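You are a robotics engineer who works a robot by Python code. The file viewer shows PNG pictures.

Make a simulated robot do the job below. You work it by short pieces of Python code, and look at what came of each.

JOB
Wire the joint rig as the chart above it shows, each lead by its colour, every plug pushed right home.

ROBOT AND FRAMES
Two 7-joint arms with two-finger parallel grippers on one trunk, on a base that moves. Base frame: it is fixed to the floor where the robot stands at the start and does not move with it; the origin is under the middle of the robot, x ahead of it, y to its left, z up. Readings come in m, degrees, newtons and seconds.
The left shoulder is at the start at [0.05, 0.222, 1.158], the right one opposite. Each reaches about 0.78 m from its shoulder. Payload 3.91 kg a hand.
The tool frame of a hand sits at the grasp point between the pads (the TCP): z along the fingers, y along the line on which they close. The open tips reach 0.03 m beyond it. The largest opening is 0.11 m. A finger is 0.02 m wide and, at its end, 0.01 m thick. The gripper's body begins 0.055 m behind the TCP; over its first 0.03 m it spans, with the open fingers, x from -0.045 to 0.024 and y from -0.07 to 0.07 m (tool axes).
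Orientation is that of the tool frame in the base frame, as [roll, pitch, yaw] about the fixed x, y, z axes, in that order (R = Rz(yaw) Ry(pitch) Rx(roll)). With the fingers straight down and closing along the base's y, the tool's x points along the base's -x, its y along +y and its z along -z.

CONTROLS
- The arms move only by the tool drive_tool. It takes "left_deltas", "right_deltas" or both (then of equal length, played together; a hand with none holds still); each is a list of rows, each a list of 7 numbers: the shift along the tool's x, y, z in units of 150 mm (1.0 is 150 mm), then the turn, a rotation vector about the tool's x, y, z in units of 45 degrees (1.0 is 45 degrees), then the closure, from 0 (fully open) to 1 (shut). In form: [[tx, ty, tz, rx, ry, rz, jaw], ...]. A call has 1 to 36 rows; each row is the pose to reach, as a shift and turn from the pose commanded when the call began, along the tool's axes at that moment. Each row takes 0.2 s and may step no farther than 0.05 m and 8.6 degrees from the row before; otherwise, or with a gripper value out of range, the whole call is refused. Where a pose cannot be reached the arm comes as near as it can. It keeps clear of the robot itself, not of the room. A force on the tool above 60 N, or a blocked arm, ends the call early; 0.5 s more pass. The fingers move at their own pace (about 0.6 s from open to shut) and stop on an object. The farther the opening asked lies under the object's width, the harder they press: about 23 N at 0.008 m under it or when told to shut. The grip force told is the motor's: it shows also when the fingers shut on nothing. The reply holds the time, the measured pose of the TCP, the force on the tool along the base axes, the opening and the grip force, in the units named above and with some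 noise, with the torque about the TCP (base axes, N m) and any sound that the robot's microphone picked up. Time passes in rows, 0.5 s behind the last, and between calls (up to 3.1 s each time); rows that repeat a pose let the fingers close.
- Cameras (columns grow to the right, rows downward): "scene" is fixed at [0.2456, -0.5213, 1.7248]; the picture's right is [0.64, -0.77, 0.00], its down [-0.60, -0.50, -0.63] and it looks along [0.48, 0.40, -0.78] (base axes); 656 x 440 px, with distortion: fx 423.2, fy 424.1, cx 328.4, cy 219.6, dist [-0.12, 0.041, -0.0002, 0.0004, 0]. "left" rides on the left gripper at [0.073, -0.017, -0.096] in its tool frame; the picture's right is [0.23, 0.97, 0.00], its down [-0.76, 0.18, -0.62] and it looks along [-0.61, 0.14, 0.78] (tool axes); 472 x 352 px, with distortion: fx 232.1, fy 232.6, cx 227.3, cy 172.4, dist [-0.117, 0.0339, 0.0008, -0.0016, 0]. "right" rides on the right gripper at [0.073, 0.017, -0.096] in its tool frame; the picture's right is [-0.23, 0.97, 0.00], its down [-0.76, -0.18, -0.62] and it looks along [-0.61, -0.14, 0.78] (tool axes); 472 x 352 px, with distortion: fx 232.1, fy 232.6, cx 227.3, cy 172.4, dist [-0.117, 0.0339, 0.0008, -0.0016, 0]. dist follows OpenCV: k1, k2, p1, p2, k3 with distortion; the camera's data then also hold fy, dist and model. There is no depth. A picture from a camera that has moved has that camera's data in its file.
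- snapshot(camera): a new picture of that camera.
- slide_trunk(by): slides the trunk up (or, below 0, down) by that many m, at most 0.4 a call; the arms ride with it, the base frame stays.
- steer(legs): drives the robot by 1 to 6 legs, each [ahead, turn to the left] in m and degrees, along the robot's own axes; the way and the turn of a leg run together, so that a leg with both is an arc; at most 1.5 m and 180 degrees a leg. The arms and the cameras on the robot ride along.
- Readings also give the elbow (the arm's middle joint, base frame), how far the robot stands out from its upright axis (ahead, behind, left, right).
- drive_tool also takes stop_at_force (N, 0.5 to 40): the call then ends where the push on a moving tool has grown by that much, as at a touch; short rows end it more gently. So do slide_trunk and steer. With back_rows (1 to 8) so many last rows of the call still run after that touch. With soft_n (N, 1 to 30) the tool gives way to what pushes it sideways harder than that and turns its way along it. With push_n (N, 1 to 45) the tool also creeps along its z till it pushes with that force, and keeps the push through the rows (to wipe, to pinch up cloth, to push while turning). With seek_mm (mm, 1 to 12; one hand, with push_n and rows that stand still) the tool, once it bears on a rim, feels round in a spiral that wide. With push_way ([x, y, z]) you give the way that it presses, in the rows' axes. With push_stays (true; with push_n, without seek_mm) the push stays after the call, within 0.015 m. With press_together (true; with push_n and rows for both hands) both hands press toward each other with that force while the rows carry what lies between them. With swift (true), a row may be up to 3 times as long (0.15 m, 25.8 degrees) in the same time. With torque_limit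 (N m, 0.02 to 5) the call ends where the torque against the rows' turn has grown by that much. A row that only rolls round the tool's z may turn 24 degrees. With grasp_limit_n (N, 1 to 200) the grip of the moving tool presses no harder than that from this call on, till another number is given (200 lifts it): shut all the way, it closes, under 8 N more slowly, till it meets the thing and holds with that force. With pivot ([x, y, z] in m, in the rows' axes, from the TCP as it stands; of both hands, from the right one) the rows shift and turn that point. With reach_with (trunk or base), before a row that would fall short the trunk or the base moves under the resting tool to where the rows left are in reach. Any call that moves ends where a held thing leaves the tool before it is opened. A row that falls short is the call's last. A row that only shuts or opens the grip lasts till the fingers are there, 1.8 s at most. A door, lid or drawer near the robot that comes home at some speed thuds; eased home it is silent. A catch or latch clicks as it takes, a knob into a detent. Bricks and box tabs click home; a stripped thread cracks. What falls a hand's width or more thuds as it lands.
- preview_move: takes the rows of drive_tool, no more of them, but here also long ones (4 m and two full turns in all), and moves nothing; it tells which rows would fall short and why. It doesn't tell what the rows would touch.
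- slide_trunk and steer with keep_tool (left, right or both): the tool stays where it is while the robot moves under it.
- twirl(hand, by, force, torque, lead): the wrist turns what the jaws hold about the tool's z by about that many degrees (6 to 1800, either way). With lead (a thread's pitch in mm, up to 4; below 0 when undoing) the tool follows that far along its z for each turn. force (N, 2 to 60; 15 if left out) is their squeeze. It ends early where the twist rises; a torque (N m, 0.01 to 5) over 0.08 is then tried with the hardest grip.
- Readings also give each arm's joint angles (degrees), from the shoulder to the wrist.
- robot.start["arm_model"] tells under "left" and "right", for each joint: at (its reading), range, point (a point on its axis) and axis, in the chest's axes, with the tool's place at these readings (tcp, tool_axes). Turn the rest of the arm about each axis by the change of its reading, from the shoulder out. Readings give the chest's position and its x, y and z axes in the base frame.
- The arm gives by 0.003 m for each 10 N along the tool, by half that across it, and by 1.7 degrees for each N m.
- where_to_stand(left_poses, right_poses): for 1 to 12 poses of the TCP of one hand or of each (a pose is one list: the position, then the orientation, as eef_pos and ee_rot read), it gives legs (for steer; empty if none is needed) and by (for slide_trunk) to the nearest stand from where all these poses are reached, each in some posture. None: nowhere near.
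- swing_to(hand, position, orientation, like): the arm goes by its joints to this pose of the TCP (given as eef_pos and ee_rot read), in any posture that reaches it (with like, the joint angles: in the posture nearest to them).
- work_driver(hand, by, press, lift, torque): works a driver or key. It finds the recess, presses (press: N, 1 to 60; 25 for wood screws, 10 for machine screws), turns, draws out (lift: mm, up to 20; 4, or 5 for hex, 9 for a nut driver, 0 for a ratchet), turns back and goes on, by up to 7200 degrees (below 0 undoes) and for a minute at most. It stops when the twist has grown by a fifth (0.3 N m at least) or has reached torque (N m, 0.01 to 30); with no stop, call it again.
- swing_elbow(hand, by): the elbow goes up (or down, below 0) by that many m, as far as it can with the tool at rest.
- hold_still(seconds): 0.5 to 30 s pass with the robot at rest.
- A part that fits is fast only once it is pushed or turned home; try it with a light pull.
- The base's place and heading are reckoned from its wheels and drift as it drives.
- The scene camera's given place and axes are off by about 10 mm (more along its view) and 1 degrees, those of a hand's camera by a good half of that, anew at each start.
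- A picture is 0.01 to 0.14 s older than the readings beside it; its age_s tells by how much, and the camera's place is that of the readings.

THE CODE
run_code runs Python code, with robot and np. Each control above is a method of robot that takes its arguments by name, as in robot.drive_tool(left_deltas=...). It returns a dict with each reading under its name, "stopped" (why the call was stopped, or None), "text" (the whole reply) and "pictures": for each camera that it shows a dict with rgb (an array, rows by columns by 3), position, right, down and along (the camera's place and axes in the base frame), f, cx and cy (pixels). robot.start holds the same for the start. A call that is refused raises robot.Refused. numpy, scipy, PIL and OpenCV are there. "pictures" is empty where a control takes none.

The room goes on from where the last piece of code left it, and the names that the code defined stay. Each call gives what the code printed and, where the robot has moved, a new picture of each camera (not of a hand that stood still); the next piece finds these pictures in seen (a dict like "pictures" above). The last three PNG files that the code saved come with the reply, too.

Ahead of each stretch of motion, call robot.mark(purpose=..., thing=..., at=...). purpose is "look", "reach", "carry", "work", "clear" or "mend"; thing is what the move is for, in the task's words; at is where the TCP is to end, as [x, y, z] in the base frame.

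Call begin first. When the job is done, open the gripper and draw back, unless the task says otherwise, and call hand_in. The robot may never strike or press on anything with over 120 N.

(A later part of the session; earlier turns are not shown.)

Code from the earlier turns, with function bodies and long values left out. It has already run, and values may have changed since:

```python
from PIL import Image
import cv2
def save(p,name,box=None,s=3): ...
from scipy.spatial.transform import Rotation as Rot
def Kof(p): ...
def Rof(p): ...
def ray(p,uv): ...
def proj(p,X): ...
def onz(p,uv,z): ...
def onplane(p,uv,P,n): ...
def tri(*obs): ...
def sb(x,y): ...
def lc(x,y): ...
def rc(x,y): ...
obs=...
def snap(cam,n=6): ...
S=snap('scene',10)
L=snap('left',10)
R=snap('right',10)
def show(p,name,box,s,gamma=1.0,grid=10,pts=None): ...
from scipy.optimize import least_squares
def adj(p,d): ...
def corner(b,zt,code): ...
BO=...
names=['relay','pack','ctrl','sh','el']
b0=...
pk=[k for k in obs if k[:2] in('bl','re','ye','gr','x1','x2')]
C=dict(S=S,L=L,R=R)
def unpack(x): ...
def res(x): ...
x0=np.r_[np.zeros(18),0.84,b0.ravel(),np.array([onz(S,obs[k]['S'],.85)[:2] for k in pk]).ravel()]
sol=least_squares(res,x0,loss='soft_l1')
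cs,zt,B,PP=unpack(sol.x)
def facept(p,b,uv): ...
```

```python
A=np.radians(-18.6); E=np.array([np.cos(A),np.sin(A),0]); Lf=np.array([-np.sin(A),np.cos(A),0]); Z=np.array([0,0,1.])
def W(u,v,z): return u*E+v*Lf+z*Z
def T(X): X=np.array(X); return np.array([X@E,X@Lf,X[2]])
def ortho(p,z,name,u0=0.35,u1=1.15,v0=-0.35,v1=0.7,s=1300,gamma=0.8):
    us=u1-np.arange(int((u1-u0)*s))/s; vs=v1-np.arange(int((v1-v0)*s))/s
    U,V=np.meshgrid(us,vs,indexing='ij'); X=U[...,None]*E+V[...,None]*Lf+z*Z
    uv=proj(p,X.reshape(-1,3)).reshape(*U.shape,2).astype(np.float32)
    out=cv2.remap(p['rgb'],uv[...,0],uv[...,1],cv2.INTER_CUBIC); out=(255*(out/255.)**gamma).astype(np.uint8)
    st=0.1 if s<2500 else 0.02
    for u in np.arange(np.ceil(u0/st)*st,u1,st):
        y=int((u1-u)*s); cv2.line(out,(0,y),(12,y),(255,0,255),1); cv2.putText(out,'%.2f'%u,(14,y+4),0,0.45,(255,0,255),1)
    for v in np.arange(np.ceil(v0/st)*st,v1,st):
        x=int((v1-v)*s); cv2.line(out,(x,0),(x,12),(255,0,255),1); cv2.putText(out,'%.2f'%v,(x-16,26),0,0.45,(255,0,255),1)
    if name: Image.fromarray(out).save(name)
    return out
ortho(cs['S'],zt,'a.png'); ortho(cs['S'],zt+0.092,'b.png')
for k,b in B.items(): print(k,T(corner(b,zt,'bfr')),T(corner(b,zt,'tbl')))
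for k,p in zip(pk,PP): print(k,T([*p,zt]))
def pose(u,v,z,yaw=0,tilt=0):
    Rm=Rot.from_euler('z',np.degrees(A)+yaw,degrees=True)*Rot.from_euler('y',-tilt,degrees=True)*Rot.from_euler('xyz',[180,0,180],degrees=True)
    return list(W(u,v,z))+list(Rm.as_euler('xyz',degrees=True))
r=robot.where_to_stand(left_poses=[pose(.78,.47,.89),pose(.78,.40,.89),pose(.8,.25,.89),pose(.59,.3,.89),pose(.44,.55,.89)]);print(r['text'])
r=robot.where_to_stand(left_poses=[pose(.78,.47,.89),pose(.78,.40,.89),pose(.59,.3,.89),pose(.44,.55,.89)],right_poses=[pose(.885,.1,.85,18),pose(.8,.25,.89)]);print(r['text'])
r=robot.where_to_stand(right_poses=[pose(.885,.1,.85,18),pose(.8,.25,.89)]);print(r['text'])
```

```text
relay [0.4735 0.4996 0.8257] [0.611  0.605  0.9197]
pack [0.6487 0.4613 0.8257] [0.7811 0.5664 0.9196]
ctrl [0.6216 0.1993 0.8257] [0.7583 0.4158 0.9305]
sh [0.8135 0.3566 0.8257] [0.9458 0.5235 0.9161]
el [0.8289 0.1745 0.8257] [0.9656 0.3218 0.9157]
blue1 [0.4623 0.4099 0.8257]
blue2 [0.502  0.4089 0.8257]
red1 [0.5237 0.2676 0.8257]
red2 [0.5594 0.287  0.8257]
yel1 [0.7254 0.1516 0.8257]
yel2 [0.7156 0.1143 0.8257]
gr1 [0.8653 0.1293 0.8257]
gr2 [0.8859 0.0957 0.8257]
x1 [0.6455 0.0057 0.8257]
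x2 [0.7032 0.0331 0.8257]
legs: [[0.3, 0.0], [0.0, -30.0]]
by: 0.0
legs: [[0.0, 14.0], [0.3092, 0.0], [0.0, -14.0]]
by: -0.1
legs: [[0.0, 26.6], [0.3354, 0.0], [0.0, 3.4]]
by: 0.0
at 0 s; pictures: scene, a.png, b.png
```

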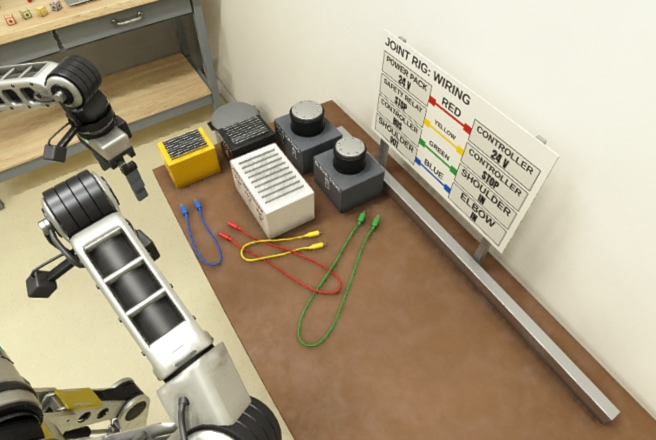

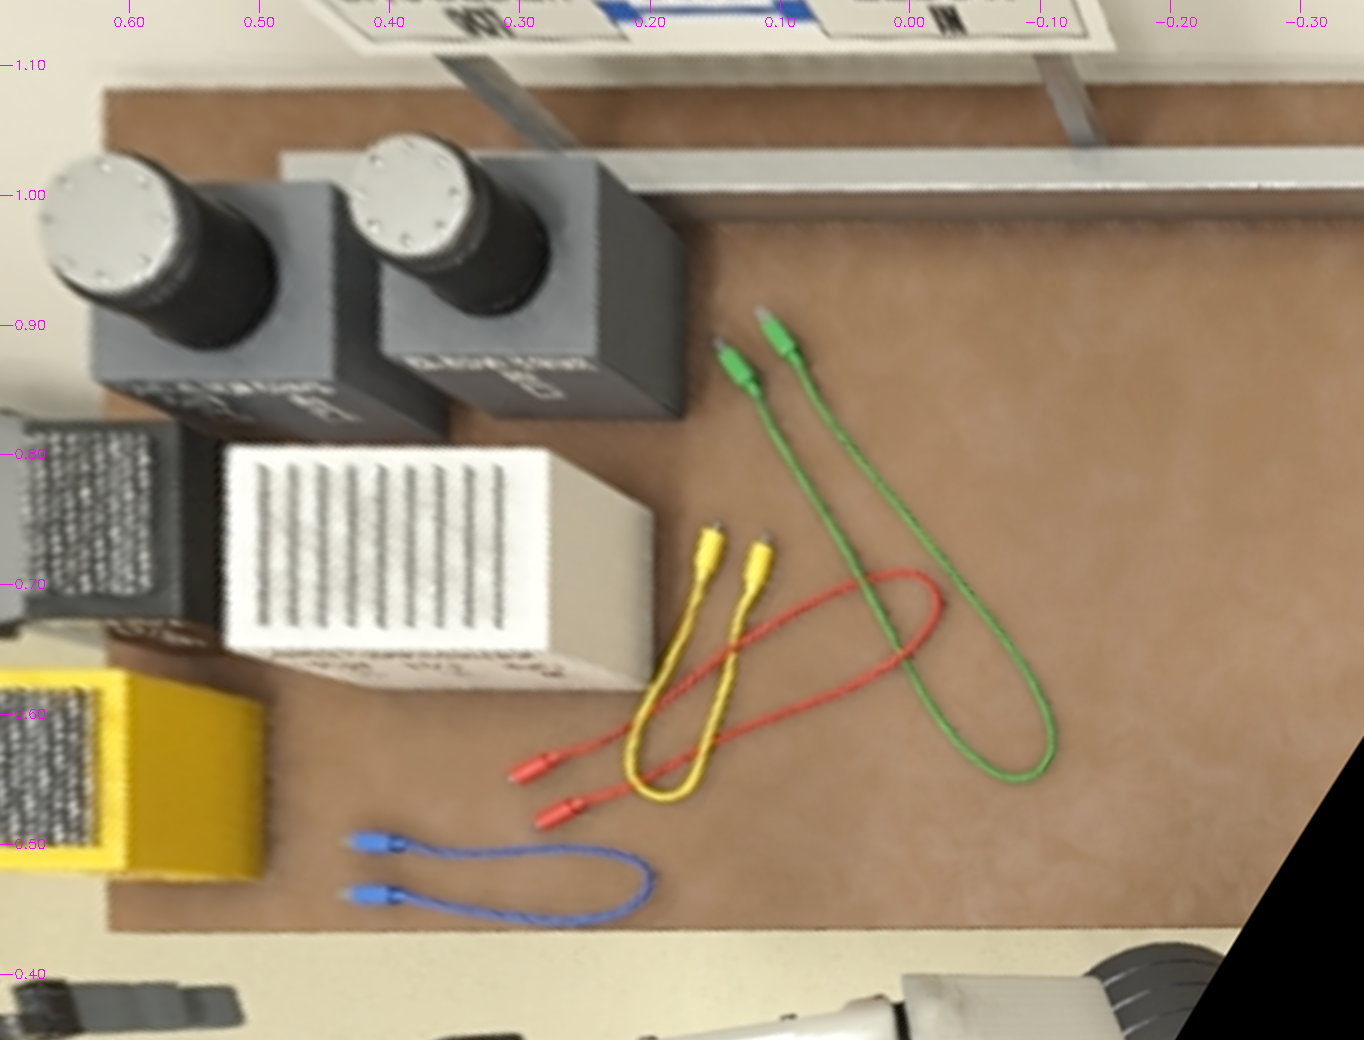

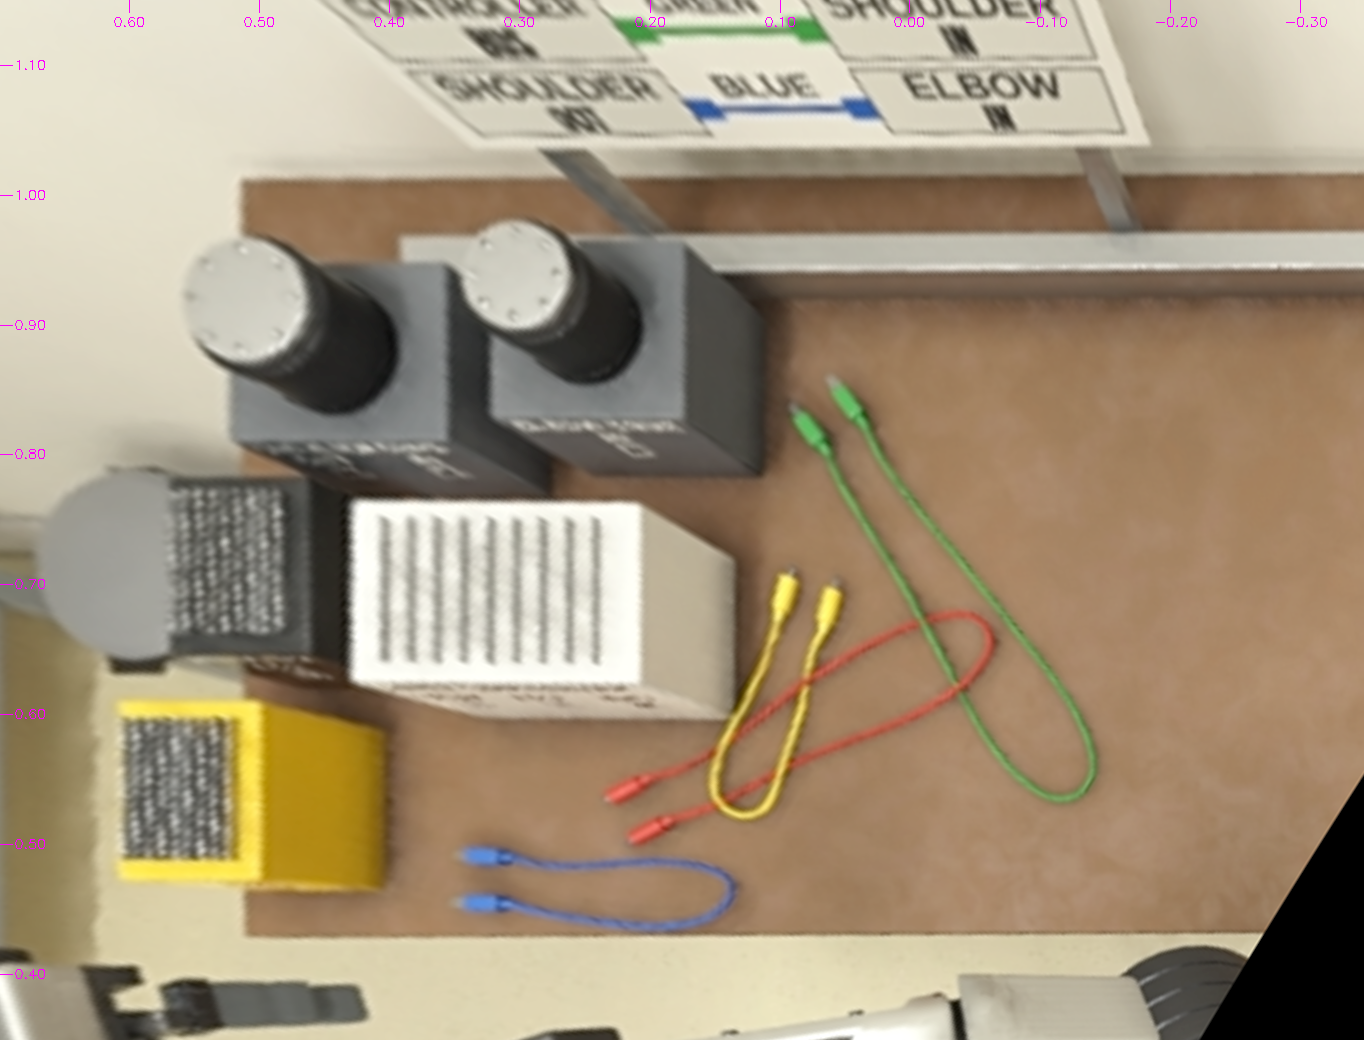

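```python
show(S,'a.png',(0,260,300,440),5,0.7,grid=20)
show(R,'b.png',(0,0,472,200),3,0.8,grid=20)
for uv in [(147,400),(130,380),(100,395),(60,410),(145,425),(100,435)]: print(uv,onplane(cs['S'],uv,[0,0,0],Lf*0+np.array([0,1,0])),onplane(cs['S'],uv,[0,-.08,0],np.array([0,1,0])),onz(cs['S'],uv,0.1))
print('legs',T(onz(cs['R'],(340,63),0)),T(onz(cs['R'],(97,42),0)),T(onz(cs['L'],(269,75),0)))
```

```text
(147, 400) [0.1766 0.     0.619 ] [ 0.1871 -0.08    0.7886] [0.1446 0.2447 0.1   ]
(130, 380) [0.1868 0.     0.7599] [ 0.1957 -0.08    0.908 ] [0.1471 0.3566 0.1   ]
(100, 395) [0.1251 0.     0.8027] [ 0.1435 -0.08    0.9442] [0.0341 0.3973 0.1   ]
(60, 410) [0.0616 0.     0.867 ] [ 0.0897 -0.08    0.9986] [-0.1019  0.466   0.1   ]
(145, 425) [0.1246 0.     0.5134] [ 0.143  -0.08    0.6992] [0.0836 0.178  0.1   ]
(100, 435) [0.0523 0.     0.6608] [ 0.0818 -0.08    0.824 ] [-0.049   0.2748  0.1   ]
legs [0.4818 0.5706 0.    ] [ 0.5009 -0.7247  0.    ] [0.4869 0.564  0.    ]
at 0 s; pictures: a.png, b.png
```

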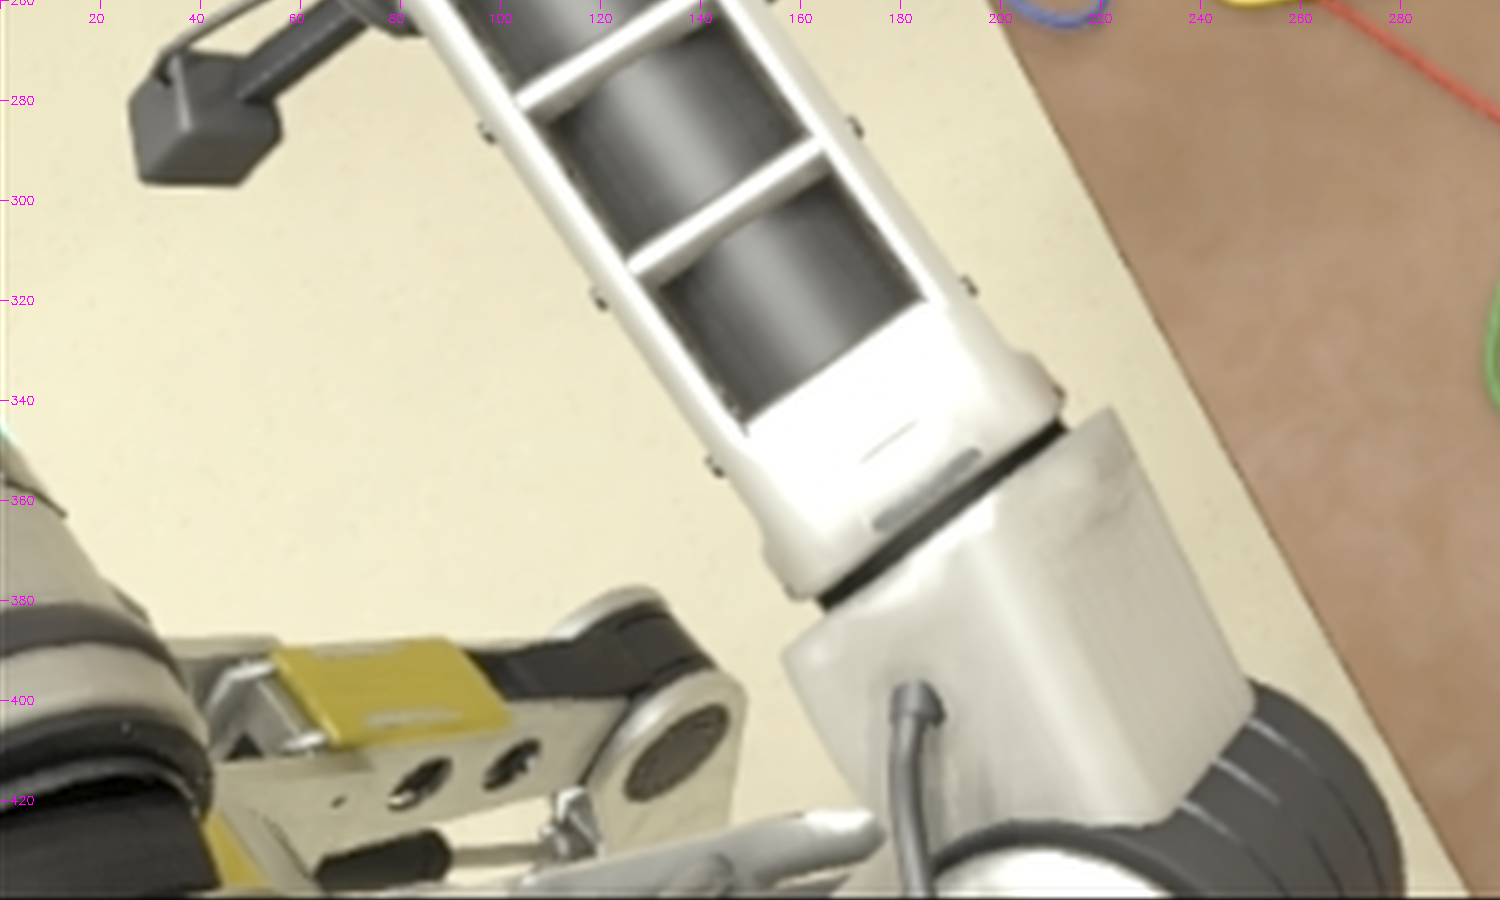

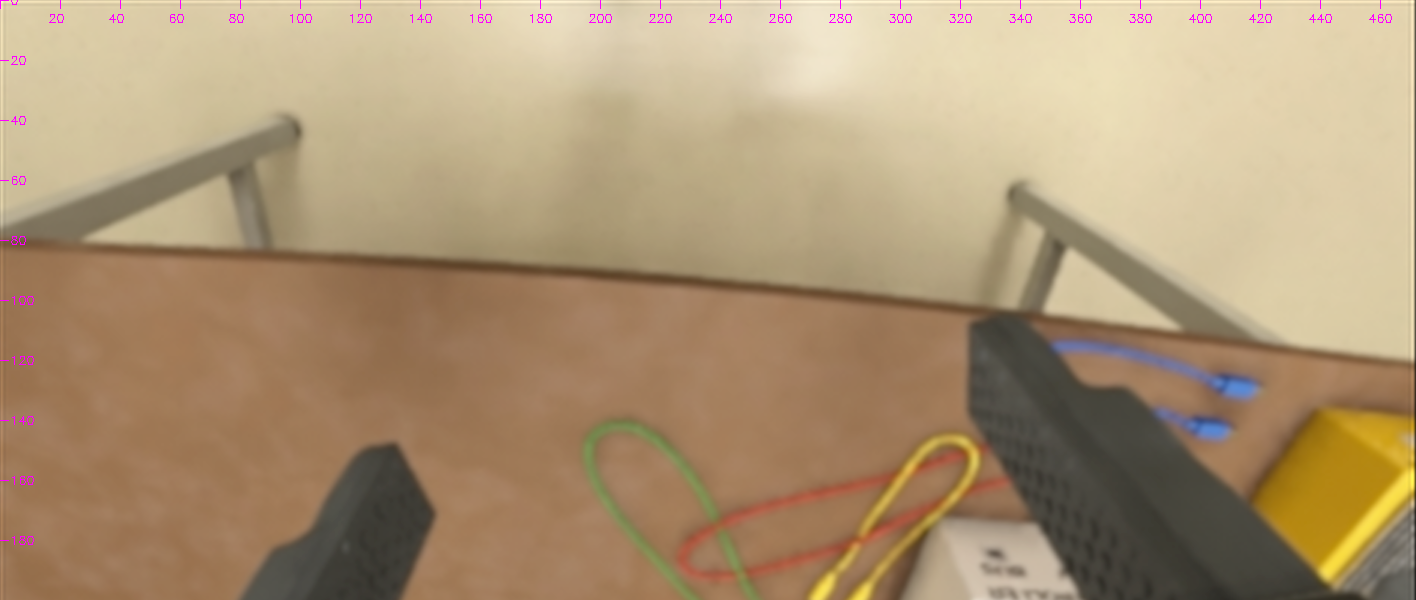

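```python
AM=robot.start['arm_model']
def fk(hand,q,full=False):
    m=AM[hand]; Rm=np.eye(3); t=np.zeros(3); pts=[]
    for i in range(7):
        p=np.array(m['point'][i]); a=np.array(m['axis'][i]); a=a/np.linalg.norm(a)
        pts.append(Rm@p+t)
        Ri=Rot.from_rotvec(a*np.radians(q[i]-m['at'][i])).as_matrix()
        t=t+Rm@(p-Ri@p); Rm=Rm@Ri
    P=Rm@np.array(m['tcp'])+t; RR=Rm@np.array(m['tool_axes']).T
    return (P,RR,np.array(pts)) if full else (P,RR)
def toolR(yaw=0,tilt=0,roll=0):
    return (Rot.from_euler('z',np.degrees(A)+yaw,degrees=True)*Rot.from_euler('y',-tilt,degrees=True)*Rot.from_euler('x',roll,degrees=True)*Rot.from_euler('xyz',[180,0,180],degrees=True)).as_matrix()
def ik(hand,P,RR,stand,q0=None):
    u,v,h,zc=stand; Rc=Rot.from_euler('z',np.degrees(A)+h,degrees=True).as_matrix(); c=W(u,v,zc)
    Pc=Rc.T@(P-c); Rt=Rc.T@RR; rg=np.array(AM[hand]['range']); q0=np.array(AM[hand]['at'] if q0 is None else q0,float); q0=np.clip(q0,rg[:,0]+1,rg[:,1]-1)
    def f(q):
        p,r=fk(hand,q); return np.r_[(p-Pc)*1000,Rot.from_matrix(r.T@Rt).as_rotvec()*300,(q-q0)*0.004]
    s=least_squares(f,q0,bounds=(rg[:,0],rg[:,1])); p,r,pts=fk(hand,s.x,True)
    return np.round(s.x),round(float(np.linalg.norm(s.fun[:6])),1),T(Rc@pts[3]+c).round(2)
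for stand in[(0.245,0.22,0,1.158)]:
  for h,n,p,y,t in[('left','blue1',(.462,.41,.856),90,12),('left','blue2',(.502,.41,.856),90,12),('left','elIN',(.82,.248,.895),0,12),('left','shOUT',(.825,.405,.895),0,12),('left','shIN',(.825,.475,.895),0,12),
   ('right','blue1',(.462,.41,.856),90,12),('right','blue2',(.502,.41,.856),90,12),('right','elIN',(.82,.248,.895),0,12),('right','gr1',(.86,.126,.856),33,12),('right','gr2',(.88,.093,.856),33,12),('right','BUS',(.6,.238,.895),0,12),
   ('right','yel',(.72,.15,.856),-12,5),('right','STOP',(.6,.377,.895),0,5),('right','relay',(.45,.552,.895),0,5),('right','red',(.524,.268,.856),113,5),('right','pack',(.6,.48,.895),0,5),('left','red',(.524,.268,.856),113,5),('left','relay',(.45,.552,.895),0,5),('left','yel',(.72,.15,.856),-12,5)]:
    print(h,n,*ik(h,W(*p),toolR(y,t),stand))
print(T(onz(cs['S'],(215,140),0)),T(onz(cs['S'],(2,205),0)))
```

```text
left blue1 [  66.   49. -101.  144. -121.   98.    7.] 3.0 [0.48 0.66 1.07]
left blue2 [  83.   47. -113.  138. -114.   87.    5.] 0.0 [0.51 0.65 1.12]
left elIN [  94.    5. -115.   59.  -84.   64. -125.] 0.0 [0.59 0.45 1.17]
left shOUT [  95.   28. -115.   72.  -87.   61. -136.] 0.0 [0.57 0.57 1.18]
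left shIN [  96.   36. -116.   72.  -86.   60. -145.] 0.0 [0.54 0.6  1.17]
right blue1 [  83.  -19. -108.   95. -104.   65. -152.] 0.0 [0.57 0.11 1.12]
right blue2 [  82.  -16. -107.   90. -102.   64. -160.] 0.0 [0.57 0.1  1.12]
right elIN [  87.   -4. -103.   48.  -94.   71. -126.] 0.0 [0.59 0.04 1.14]
right gr1 [  83.   13. -102.   52.  -90.   62. -172.] 11.6 [ 0.59 -0.05  1.12]
right gr2 [  84.   17. -104.   53.  -90.   61. -172.] 29.4 [ 0.58 -0.07  1.12]
right BUS [  85.   12. -100.  111. -111.   83.  -79.] 0.0 [ 0.59 -0.05  1.13]
right yel [  82.   22. -101.   87. -102.   75. -100.] 0.0 [ 0.58 -0.1   1.12]
right STOP [  88.  -15. -102.   77.  -94.   78.  -86.] 0.0 [0.58 0.09 1.14]
right relay [  62.  -23.  -90.   86. -122.   87.  -74.] 122.5 [0.53 0.13 1.03]
right red [ 114.  -11. -132.  115.  -90.   34. -172.] 23.8 [0.56 0.07 1.26]
right pack [  75.  -23.  -90.   66. -110.   84.  -91.] 51.0 [0.55 0.13 1.09]
left red [  83.   20. -108.  121. -103.   81.   36.] 0.0 [0.58 0.53 1.12]
left relay [  72.  105.  -97.  144. -109.   68. -138.] 24.1 [0.24 0.73 1.17]
left yel [  90.   -5. -115.   66.  -84.   65. -121.] 0.0 [0.59 0.4  1.15]
[0.8791 1.6006 0.    ] [-0.3634  1.76    0.    ]
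at 0 s; pictures: none, as the robot has not moved
```

```python
import time
tg=[('blue1',(.462,.41,.856),90,12),('blue2',(.502,.41,.856),90,12),('elIN',(.82,.248,.895),0,12),('shOUT',(.825,.405,.895),0,12),('shIN',(.825,.475,.895),0,12),('gr1',(.86,.126,.856),33,12),('gr2',(.88,.093,.856),33,12),('BUS',(.6,.238,.895),0,12),
('yel',(.715,.114,.856),-12,5),('STOP',(.6,.377,.895),0,5),('relay',(.44,.552,.895),0,5),('red',(.524,.268,.856),113,5),('pack',(.6,.48,.895),0,5)]
q0=[90,25,-105,90,-95,70,-100]
for stand in[(0.25,0.05,-15,1.158),(0.25,0.1,-20,1.158),(0.25,0.0,-10,1.158),(0.25,0.05,-25,1.158),(0.25,0.0,-20,1.158)]:
    print(stand)
    for n,p,y,t in tg:
        q,e,el=ik('left',W(*p),toolR(y,t),stand,q0)
        if e>0.5 or q[3]>136 or q[3]<30 or q[1]<-15 or abs(q[6])>160: print('   ',n,q,e)
    print('   hold',*ik('right',W(.69,.23,.95),toolR(30,25),stand,[87,10,-103,70,-94,71,-126]))
```

```text
(0.25, 0.05, -15, 1.158)
    blue1 [  45.  117.  -99.  144. -130.   56.  -32.] 19.9
    blue2 [  78.  116. -116.  144. -126.   74.  -40.] 0.0
    shIN [  90.   78. -105.   75.  -88.   64. -168.] 0.0
    BUS [  89.   79. -111.  144. -120.   76.  -96.] 0.0
    relay [  23.  137.  -98.  129.  -90.   13. -172.] 32.6
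    red [  63.   82.  -97.  144. -118.   79.   14.] 9.9
    pack [  82.  117. -100.  119.  -97.   68. -161.] 0.0
   hold [  82.  -23.  -90.   69. -117.   71. -130.] 25.7 [ 0.53 -0.12  1.12]
(0.25, 0.1, -20, 1.158)
    blue1 [  36.  111.  -95.  144. -134.   56.  -18.] 48.7
    blue2 [  50.  109.  -97.  144. -127.   65.  -23.] 25.7
    BUS [  75.   73.  -96.  144. -121.   82.  -86.] 8.3
    STOP [  82.  108. -103.  140. -109.   72. -125.] 0.0
    red [  60.   75.  -94.  144. -118.   83.   26.] 19.0
   hold [  82.  -23.  -90.   70. -115.   72. -134.] 8.6 [ 0.51 -0.09  1.12]
(0.25, 0.0, -10, 1.158)
    blue1 [  77.  123. -115.  141. -126.   69.  -53.] 0.0
    shOUT [  89.   68. -104.   73.  -89.   64. -165.] 0.0
    shIN [  84.   72.  -97.   67.  -90.   65. -172.] 18.3
    BUS [  89.   84. -109.  140. -118.   73. -109.] 0.0
    relay [  24.  132.  -91.  122.  -90.   19. -172.] 51.1
    red [  81.   88. -113.  142. -116.   76.    2.] 0.0
    pack [  85.  110. -101.  109.  -95.   70. -170.] 0.0
   hold [  82.  -23.  -90.   68. -118.   70. -127.] 43.4 [ 0.54 -0.14  1.12]
(0.25, 0.05, -25, 1.158)
    blue1 [  14.  125.  -97.  144. -154.   33.   -3.] 21.0
    blue2 [  60.  129. -113.  144. -129.   57.  -37.] 4.5
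    shIN [  90.   95. -105.   81.  -90.   64. -169.] 0.0
    BUS [  70.   95.  -95.  144. -120.   72. -100.] 27.6
    red [  54.   96.  -96.  144. -119.   69.   12.] 32.8
    pack [  77.  133. -102.  121.  -94.   63. -167.] 0.0
   hold [  79.  -23.  -90.   76. -119.   67. -134.] 72.3 [ 0.5  -0.16  1.11]
(0.25, 0.0, -20, 1.158)
    blue1 [  72.  140. -119.  141. -128.   61.  -57.] 0.0
    blue2 [  75.  132. -115.  138. -123.   65.  -55.] 0.0
    shOUT [  90.   86. -105.   81.  -91.   64. -164.] 0.0
    shIN [  63.   89.  -78.   74.  -90.   63. -172.] 18.0
    BUS [  72.  101.  -97.  144. -119.   69. -111.] 9.9
    red [  59.  103.  -98.  144. -118.   67.    0.] 14.2
    pack [  71.  125.  -97.  112.  -90.   60. -172.] 7.6
   hold [  79.  -23.  -90.   75. -120.   66. -130.] 90.6 [ 0.51 -0.19  1.11]
at 0 s; pictures: none, as the robot has not moved
```

```python
def arcs(legs,x=0,y=0,h=0):
    for d,t in legs:
        t=np.radians(t); hh=np.radians(h)
        c=d if abs(t)<1e-6 else d*np.sin(t/2)/(t/2)
        x+=c*np.cos(hh+t/2); y+=c*np.sin(hh+t/2); h+=np.degrees(t)
    return np.array([x,y,h])
goal=np.r_[W(.24,.22,0)[:2],-18.6]
s=least_squares(lambda p:arcs([[p[0],p[1]],[p[0],p[2]]],0,-0.0014,0)-goal,[.18,55,-74]).x
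legs=[[float(s[0]),float(s[1])],[float(s[0]),float(s[2])]];print(legs)
robot.mark(purpose='reach',thing='joint rig',at=[float(x) for x in W(.665,.322,1.19)])
r=robot.steer(legs=legs);print(r['text'])
```

```text
[[0.17341642271560198, 57.420274946473704], [0.17341642271560198, -76.0202749464737]]
t: 6.3
left_eef_pos: [0.7348, 0.0921, 1.1906]
left_ee_rot: [180.0, 0.1, 160.4]
left_wrist_force: [-1.1, 0.1, 0.3]
left_ft_torque: [0.04, 0.0, 0.02]
left_opening: 0.1098
left_grip_force: 0.0
left_joint angles: [126.6, 26.9, -98.3, 87.1, -57.9, 100.2, -119.2]
left_elbow: [0.6745, 0.366, 1.3176]
right_eef_pos: [0.5299, -0.1144, 1.2162]
right_ee_rot: [179.9, 0.1, 160.3]
right_wrist_force: [0.1, 0.5, -0.2]
right_ft_torque: [0.0, -0.04, 0.03]
right_opening: 0.11
right_grip_force: 0.1
right_joint angles: [118.2, 43.2, -70.0, 112.7, -52.5, 115.1, -98.0]
right_elbow: [0.3979, -0.3333, 1.2723]
trunk travel left (down, up): [-0.4, 0.082]
robot x, y, heading: [0.3019, 0.1379, -19.5]
stands out: [0.471, 0.293, 0.405, 0.479]
chest position: [0.3011, 0.1386, 1.1579]
chest axes: [[0.9414, -0.3374, 0.0001], [0.3374, 0.9414, -0.0002], [-0.0001, 0.0002, 1.0]]
at 6 s; pictures: scene, right, left
```

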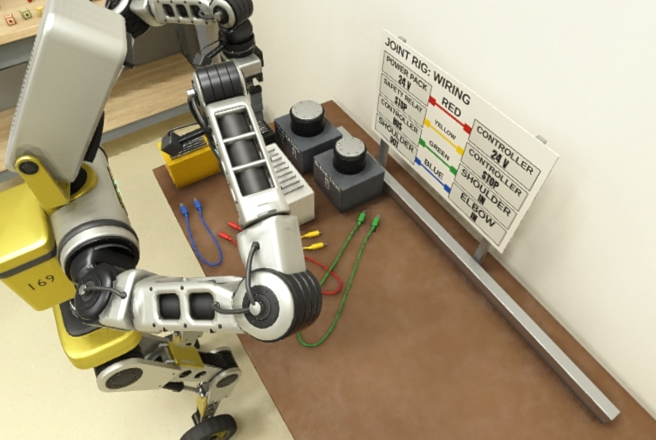

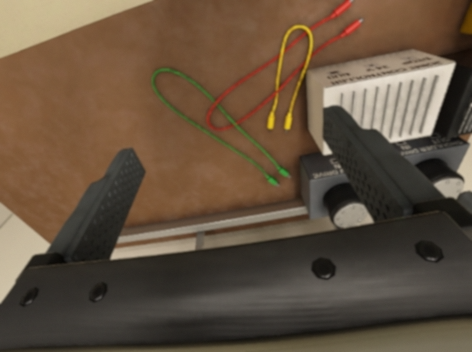

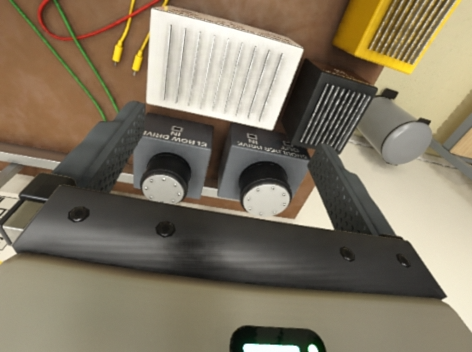

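```python
last=r
L1=snap('left',10);R1=snap('right',10);S1=snap('scene',5)
show(L1,'a.png',(120,90,330,230),7,0.7)
show(L1,'b.png',(90,0,430,160),4.5,0.8)
show(R1,'c.png',(250,0,472,230),6,0.8)
print(L1['position'],R1['position'])
```

```text
[0.6616 0.0993 1.2877] [ 0.4658 -0.0735  1.3112]
at 6 s; pictures: a.png, b.png, c.png
```

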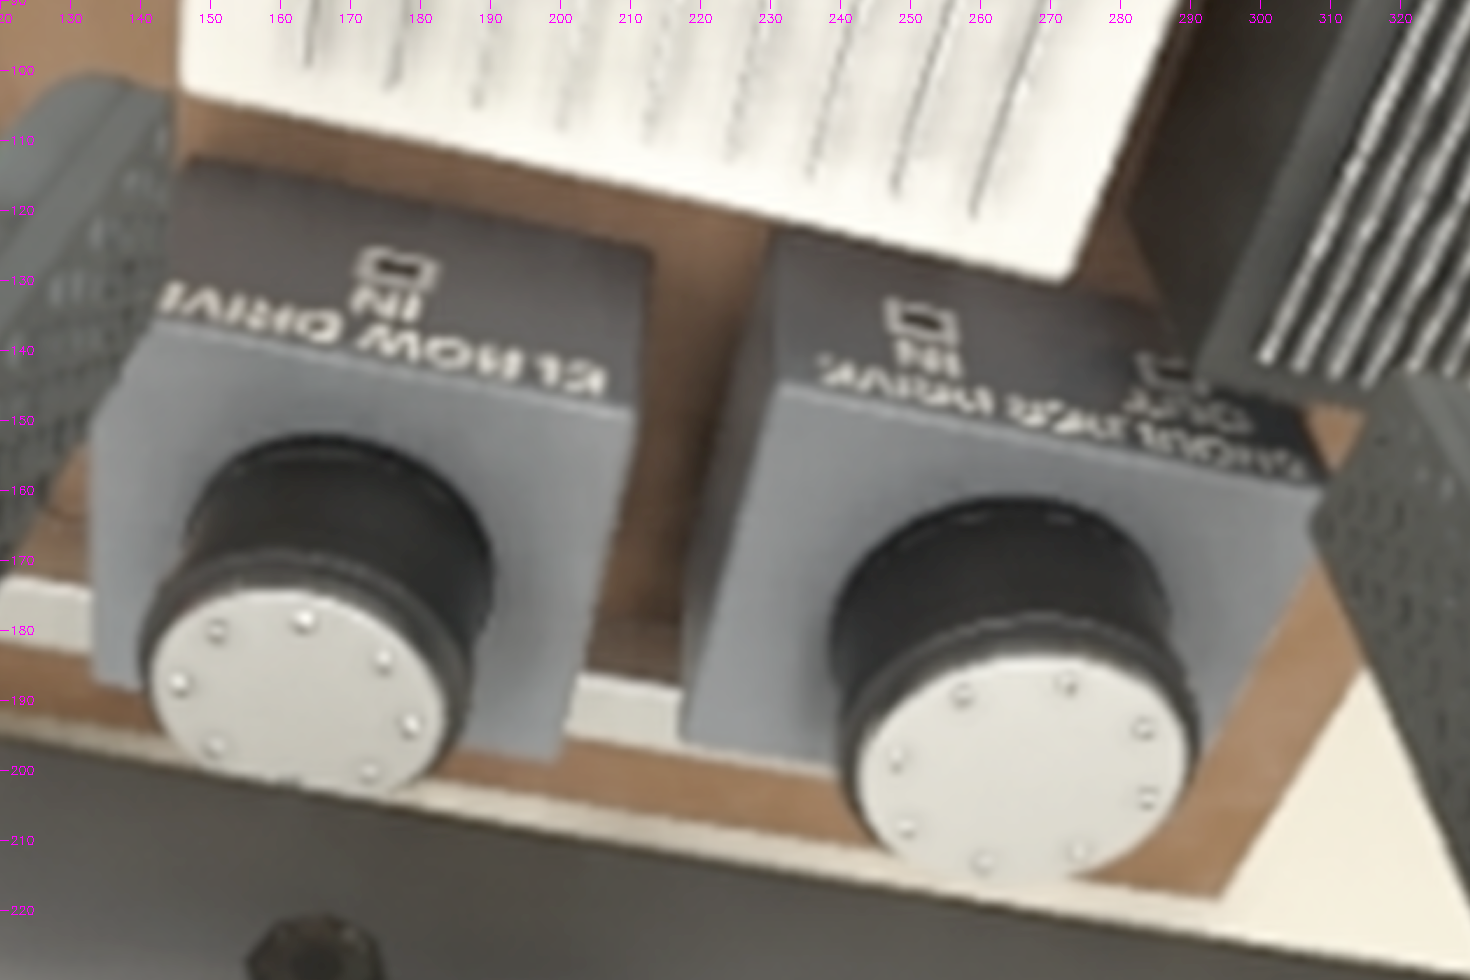

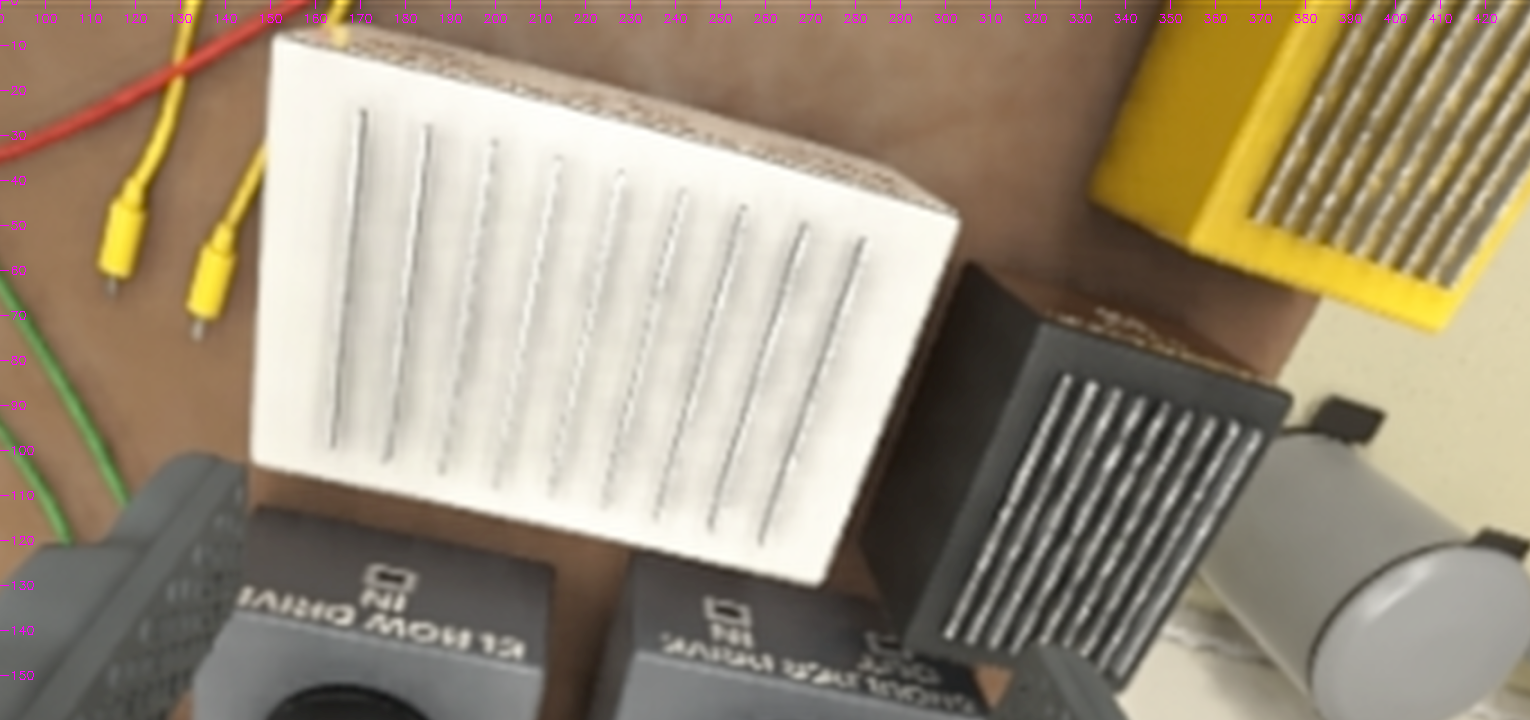

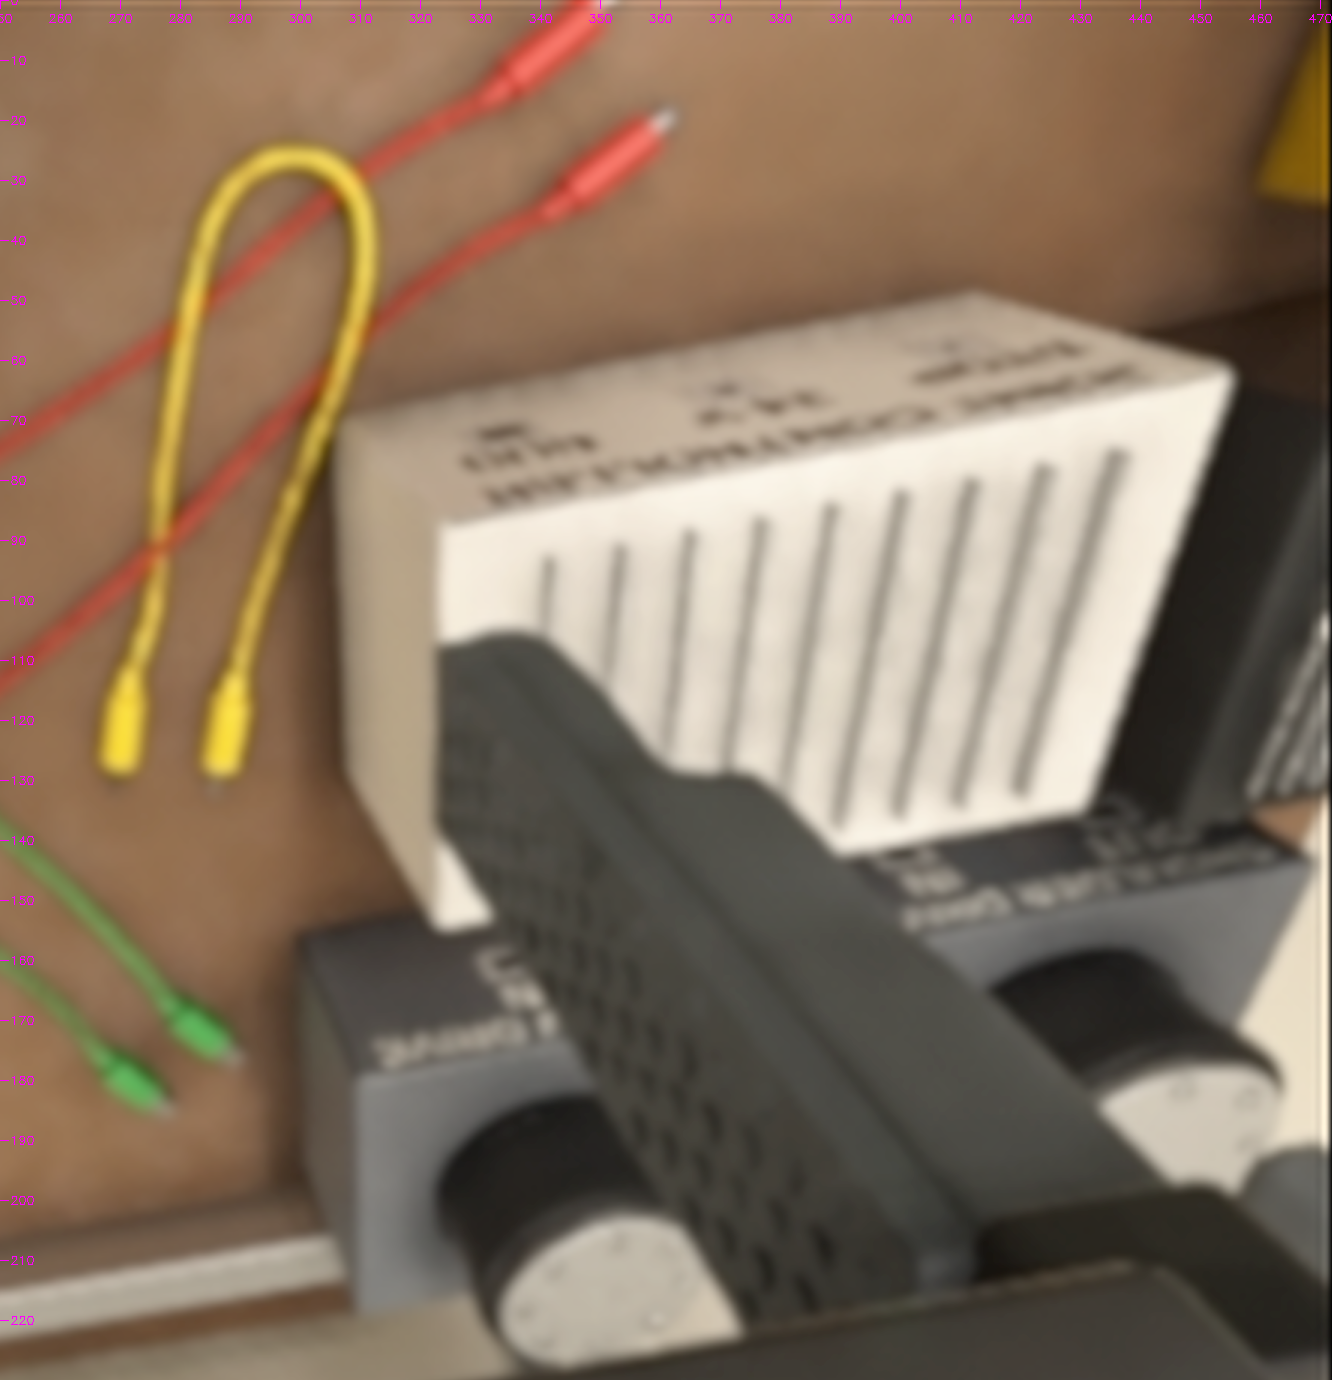

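```python
def adjc(p,d):
    q=dict(p); Rm=Rof(p); q['position']=np.array(p['position'])+Rm.T@d[:3]
    R2=Rot.from_rotvec(d[3:]).as_matrix().T@Rm
    q['right'],q['down'],q['along']=R2; return q
def planar(p,o,c=np.array([.3,.138,0])):
    q=dict(p); Rm=Rot.from_euler('z',o[2]).as_matrix(); q['position']=Rm@(np.array(p['position'])-c)+c+[o[0],o[1],0]
    for k in('right','down','along'): q[k]=Rm@np.array(p[k])
    return q
BO2=BO+[('L1','ctrl','tbr',(146,102.9)),('L1','ctrl','tbl',(272.9,130.4)),('L1','el','bfr',(146.4,112.1)),('L1','el','bfl',(213.1,125.7)),('L1','el','tfl',(210.7,148.6)),('L1','el','tbl',(200,199)),('L1','el','tbr',(133.1,187.9)),
('L1','sh','tfr',(231.4,144.4)),('L1','sh','tbr',(217.1,196)),('L1','sh','tfl',(310,159.6)),('L1','pack','tbr',(290.3,143.1)),('L1','ctrl','tfr',(150.7,8.2)),('L1','ctrl','tfl',(303.8,48.4)),('L1','pack','bfr',(305.1,57.3)),('L1','pack','tfr',(321.6,71.6)),('L1','pack','tfl',(377.8,87.8)),
('L1','relay','bbr',(331.8,44)),('L1','relay','tbr',(354.4,55.1)),('L1','relay','tbl',(410.4,73.8)),
('R1','ctrl','bfl',(412.5,48.3)),('R1','ctrl','tfl',(456.2,62)),('R1','ctrl','tfr',(323.3,87.7)),('R1','ctrl','tbr',(322.8,155.5)),('R1','ctrl','bbr',(307.8,128.3)),('R1','ctrl','tbl',(431.2,135)),('R1','el','bfr',(299.7,155.8)),('R1','el','tfr',(309.5,179.7)),('R1','sh','tfl',(469.2,143))]
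obs['yel1'].update(L1=(136.9,63.3),R1=(287.7,123.7));obs['yel2'].update(L1=(116.9,53.3),R1=(270.3,123.3));obs['gr1'].update(R1=(283.7,172.5));obs['gr2'].update(R1=(272.2,181.2));obs['red2'].update(R1=(352.5,26.3))
def unpack(x):
    o=x[-3:]
    cs=dict(S=adjc(planar(S,o),x[:6]),L=adjc(planar(L,o),x[6:12]),R=adjc(planar(R,o),x[12:18]),L1=adjc(L1,x[6:12]),R1=adjc(R1,x[12:18]))
    return cs,x[18],dict(zip(names,x[19:49].reshape(5,6))),x[49:-3].reshape(-1,2)
def res(x):
    cs,zt,B,PP=unpack(x); r=[]
    for c,b,code,uv in BO2: r+=list((proj(cs[c],corner(B[b],zt,code))[0]-uv)/0.6)
    for k,xy in zip(pk,PP):
        for c,uv in obs[k].items(): r+=list((proj(cs[c],[*xy,zt+0.005])[0]-uv)/0.7)
    r+=list(x[:3]/0.008)+list(x[3:6]/0.012)
    for i in(6,12): r+=list(x[i:i+3]/0.0035)+list(x[i+3:i+6]/0.006)
    r+=list(x[-3:]/[.01,.01,.02])
    return np.array(r)
x0=np.r_[np.zeros(18),sol.x[18:],0,0,0]
sol2=least_squares(res,x0,loss='soft_l1')
cs,zt,B,PP=unpack(sol2.x)
print(sol2.x[:18].reshape(3,6),sol2.x[-3:],zt,np.std(sol2.fun))
cov=np.linalg.inv(sol2.jac.T@sol2.jac);print('sd',np.sqrt(np.diag(cov))[:19])
for k,b in B.items(): print(k,T(corner(b,zt,'bfr')),T(corner(b,zt,'tbl')),b[3:],np.degrees(b[2]))
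for k,p in zip(pk,PP): print(k,T([*p,zt]))
for n,b,uv in[('elIN','el',(176.9,128.4)),('shIN','sh',(251.6,135.9)),('shOUT','sh',(287.4,143.1))]: X,a,h=facept(cs['L1'],B[b],uv);print(n,T(X),a,h)
for n,b,uv in[('BUS','ctrl',(171.1,157.9)),('24','ctrl',(198.9,171.1)),('STOP','ctrl',(224.3,183.1)),('pack','pack',(263.1,209.3))]: X,a,h=facept(cs['L'],B[b],uv);print(n,T(X),a,h)
print('cyl el',tri((cs['S'],(349.8,146.2)),(cs['L1'],(162.3,190.3))),'sh',tri((cs['S'],(306.6,109.3)),(cs['L1'],(266.2,200.4))))
```

```text
[[ 0.0015 -0.0044 -0.014  -0.0141  0.0185 -0.0047]
 [-0.002  -0.0002 -0.0034 -0.0025  0.0035 -0.0045]
 [ 0.0042 -0.0015  0.0066  0.0018 -0.0063  0.0011]] [ 0.0026  0.0057 -0.0097] 0.820499011518802 0.7404364741005433
sd [0.0066 0.0063 0.0118 0.0053 0.0055 0.0048 0.0038 0.0029 0.0049 0.0036 0.0047 0.0045 0.0043 0.003  0.0051 0.0036 0.0049 0.0042 0.0092]
relay [0.48   0.5093 0.8205] [0.6193 0.6173 0.9151] [0.1087 0.1387 0.0946] -18.88392073676107
pack [0.655  0.4686 0.8205] [0.7918 0.5745 0.9165] [0.1059 0.1368 0.096 ] -18.60740905086266
ctrl [0.626  0.2044 0.8205] [0.7677 0.4219 0.927 ] [0.2197 0.1383 0.1065] -19.494664360357493
sh [0.821  0.3598 0.8205] [0.9588 0.5254 0.9143] [0.165  0.1385 0.0938] -18.351142186293128
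el [0.8352 0.1755 0.8205] [0.9775 0.3218 0.915 ] [0.1488 0.1397 0.0945] -19.608850730765084
blue1 [0.4678 0.4186 0.8205]
blue2 [0.5077 0.4173 0.8205]
red1 [0.528  0.274  0.8205]
red2 [0.5624 0.2955 0.8205]
yel1 [0.7329 0.155  0.8205]
yel2 [0.7217 0.1167 0.8205]
gr1 [0.8737 0.1303 0.8205]
gr2 [0.8947 0.0963 0.8205]
x1 [0.6485 0.0088 0.8205]
x2 [0.7076 0.0359 0.8205]
elIN [0.8365 0.2497 0.8651] 0.07420508851115284 0.044587335684015406
shIN [0.8208 0.4045 0.8649] 0.04467550268490285 0.04436016256086783
shOUT [0.8205 0.4849 0.865 ] 0.1250726505281338 0.044459743967734555
BUS [0.6266 0.2432 0.8654] 0.03879117428902392 0.044866074303592574
24 [0.6277 0.3141 0.8651] 0.10964149261528872 0.04455967170678332
STOP [0.6288 0.3841 0.8647] 0.17964345131992612 0.04415266568618481
pack [0.6551 0.5227 0.8642] 0.05413282656493527 0.04365698539289453
cyl el (array([ 0.9365, -0.0534,  0.9799]), [0.0002, 0.0002]) sh (array([0.9845, 0.1371, 0.9785]), [0.0001, 0.0001])
at 6 s; pictures: none, as the robot has not moved
```

```python
from scipy.spatial.transform import Slerp
from scipy.interpolate import PchipInterpolator
ST={}
def upd(r):
    global last; last=r
    for h in('left','right'):
        if h+'_eef_pos' in r:
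            ST[h]=dict(p=np.array(r[h+'_eef_pos']),R=Rot.from_euler('xyz',r[h+'_ee_rot'],degrees=True).as_matrix(),q=r[h+'_joint angles'])
    return r
upd(last); JAW=dict(left=0.,right=0.)
def jaw(w): return float(np.clip(1-w/0.11,0,1))
def plan(hand,wps,v=0.035,w=7.5,n=None,start=None):
    p0,R0=(ST[hand]['p'],ST[hand]['R']) if start is None else start
    Ps=[p0]+[np.array(a[0],float) for a in wps]; Rs=[R0]; Js=[JAW[hand]]
    for a in wps:
        Rs.append(Rs[-1] if a[1] is None else a[1]); Js.append(Js[-1] if len(a)<3 or a[2] is None else a[2])
    d=[max(np.linalg.norm(Ps[i+1]-Ps[i])/v,np.degrees(Rot.from_matrix(Rs[i].T@Rs[i+1]).magnitude())/w,1e-3) for i in range(len(wps))]
    s=np.r_[0,np.cumsum(d)]; fp=PchipInterpolator(s,np.array([T(p) for p in Ps])); sl=Slerp(s,Rot.from_matrix(np.array(Rs)))
    N=n or int(np.ceil(s[-1]))+2
    while True:
        wts=np.ones(N)
        if N>=4: wts[0]=0.5; wts[-1]=0.35; wts[-2]=0.75
        t=np.clip(np.cumsum(wts)/wts.sum()*s[-1],0,s[-1])
        PP_=np.array([W(*x) for x in fp(t)]); RR=sl(t).as_matrix(); JJ=np.interp(t,s,Js)
        dp=np.linalg.norm(np.diff(np.vstack([p0,PP_]),axis=0),axis=1).max(); da=max(np.degrees(Rot.from_matrix(a.T@b).magnitude()) for a,b in zip([R0]+list(RR[:-1]),RR))
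        if dp<0.049 and da<8.5: break
        N+=1
    return [[*map(float,R0.T@(p-p0)/0.15),*map(float,np.degrees(Rot.from_matrix(R0.T@Rm).as_rotvec())/45),float(j)] for p,Rm,j in zip(PP_,RR,JJ)]
def brief(r,hands=('left','right')):
    print('t',r['t'],'stopped',r['stopped'])
    for h in hands:
        Rm=ST[h]['R']; x=-Rm[:,0]; 
        print(h,'uvz',T(ST[h]['p']),'yaw %.1f tilt %.1f roll %.1f'%(np.degrees(np.arctan2(x@Lf,x@E)),np.degrees(np.arcsin(x[2])),np.degrees(np.arcsin(Rm[2,1]))),'F',T(r[h+'_wrist_force']).round(1),'M',T(r[h+'_ft_torque']).round(2),'open',r[h+'_opening'],'grip',r[h+'_grip_force'],'q',r[h+'_joint angles'])
    known=('t:','left_','right_','trunk','robot x','stands','chest')
    for l in r['text'].split('\n'):
        if not l.startswith(known): print('  |',l)
def run(rows,**kw):
    r=upd(robot.drive_tool(**{h+'_deltas':x for h,x in rows.items()},**kw))
    for h,x in rows.items(): JAW[h]=x[-1][6]
    brief(r,tuple(rows)); return r
def go(hand,wps,v=0.035,w=7.5,n=None,hold=0,check=True,**kw):
    rows=plan(hand,wps,v,w,n); rows+= [rows[-1]]*hold
    if check:
        t=robot.preview_move(**{hand+'_deltas':rows})['text']
        if 'short' in t and 'no row' not in t.lower() and 'none' not in t.lower(): print('PREVIEW',t); return None
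    return run({hand:rows},**kw)
def mark(p,thing,at): robot.mark(purpose=p,thing=thing,at=[float(x) for x in at])
def snap(cam,n=6):
    ps=[robot.snapshot(camera=cam)['pictures'][cam] for i in range(n)]
    p=dict(ps[-1]); p['rgb']=np.clip(np.mean([q['rgb'].astype(float) for q in ps],0)+.5,0,255).astype(np.uint8)
    for k in('position','right','down','along'): p[k]=np.mean([q[k] for q in ps],0)
    return p
print(T([0.9845,0.1371,0.9785]))
Rg=toolR(0,25); cyl=W(.89,.444,.962)
pre=cyl-Rg[:,2]*0.085
rows=plan('left',[(pre,Rg,0)]);print(len(rows),T(pre))
print(robot.preview_move(left_deltas=rows)['text'])
print(robot.preview_move(left_deltas=plan('left',[(pre,Rg,0),(cyl,None),(cyl+W(.032,-.027,.003),None)]))['text'])
```

```text
[0.8893 0.444  0.9785]
10 [0.8541 0.444  1.039 ]
every row is in reach
every row is in reach
at 6 s; pictures: scene
```

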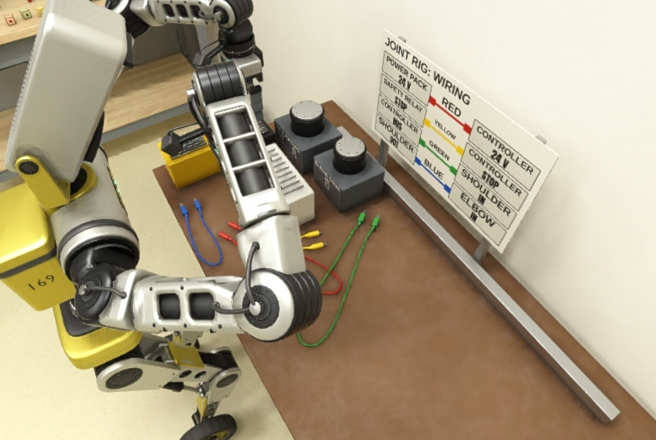

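```python
def go(hand,wps,v=0.035,w=7.5,n=None,hold=0,check=True,**kw):
    rows=plan(hand,wps,v,w,n); rows+= [rows[-1]]*hold
    if check:
        t=robot.preview_move(**{hand+'_deltas':rows})['text']
        if not t.startswith('every row is in reach'): print('PREVIEW',t); raise RuntimeError('not in reach')
    return run({hand:rows},**kw)
mark('reach','shoulder drive',cyl)
go('left',[(pre,Rg,0)])
L2=snap('left',8)
show(L2,'a.png',(60,0,420,240),4,0.7,grid=20)
```

```text
t 8.7 stopped None
left uvz [0.8532 0.4441 1.0391] yaw 0.1 tilt 24.8 roll -0.0 F [-0.   0.1  0.1] M [-0.04  0.01  0.02] open 0.1098 grip 0.0 q [107.6, 37.1, -108.5, 77.6, -91.4, 66.8, -137.1]
  | left joints allow a turn about the tool's z of: [30.0, -310.0]
at 9 s; pictures: scene, left, a.png
```

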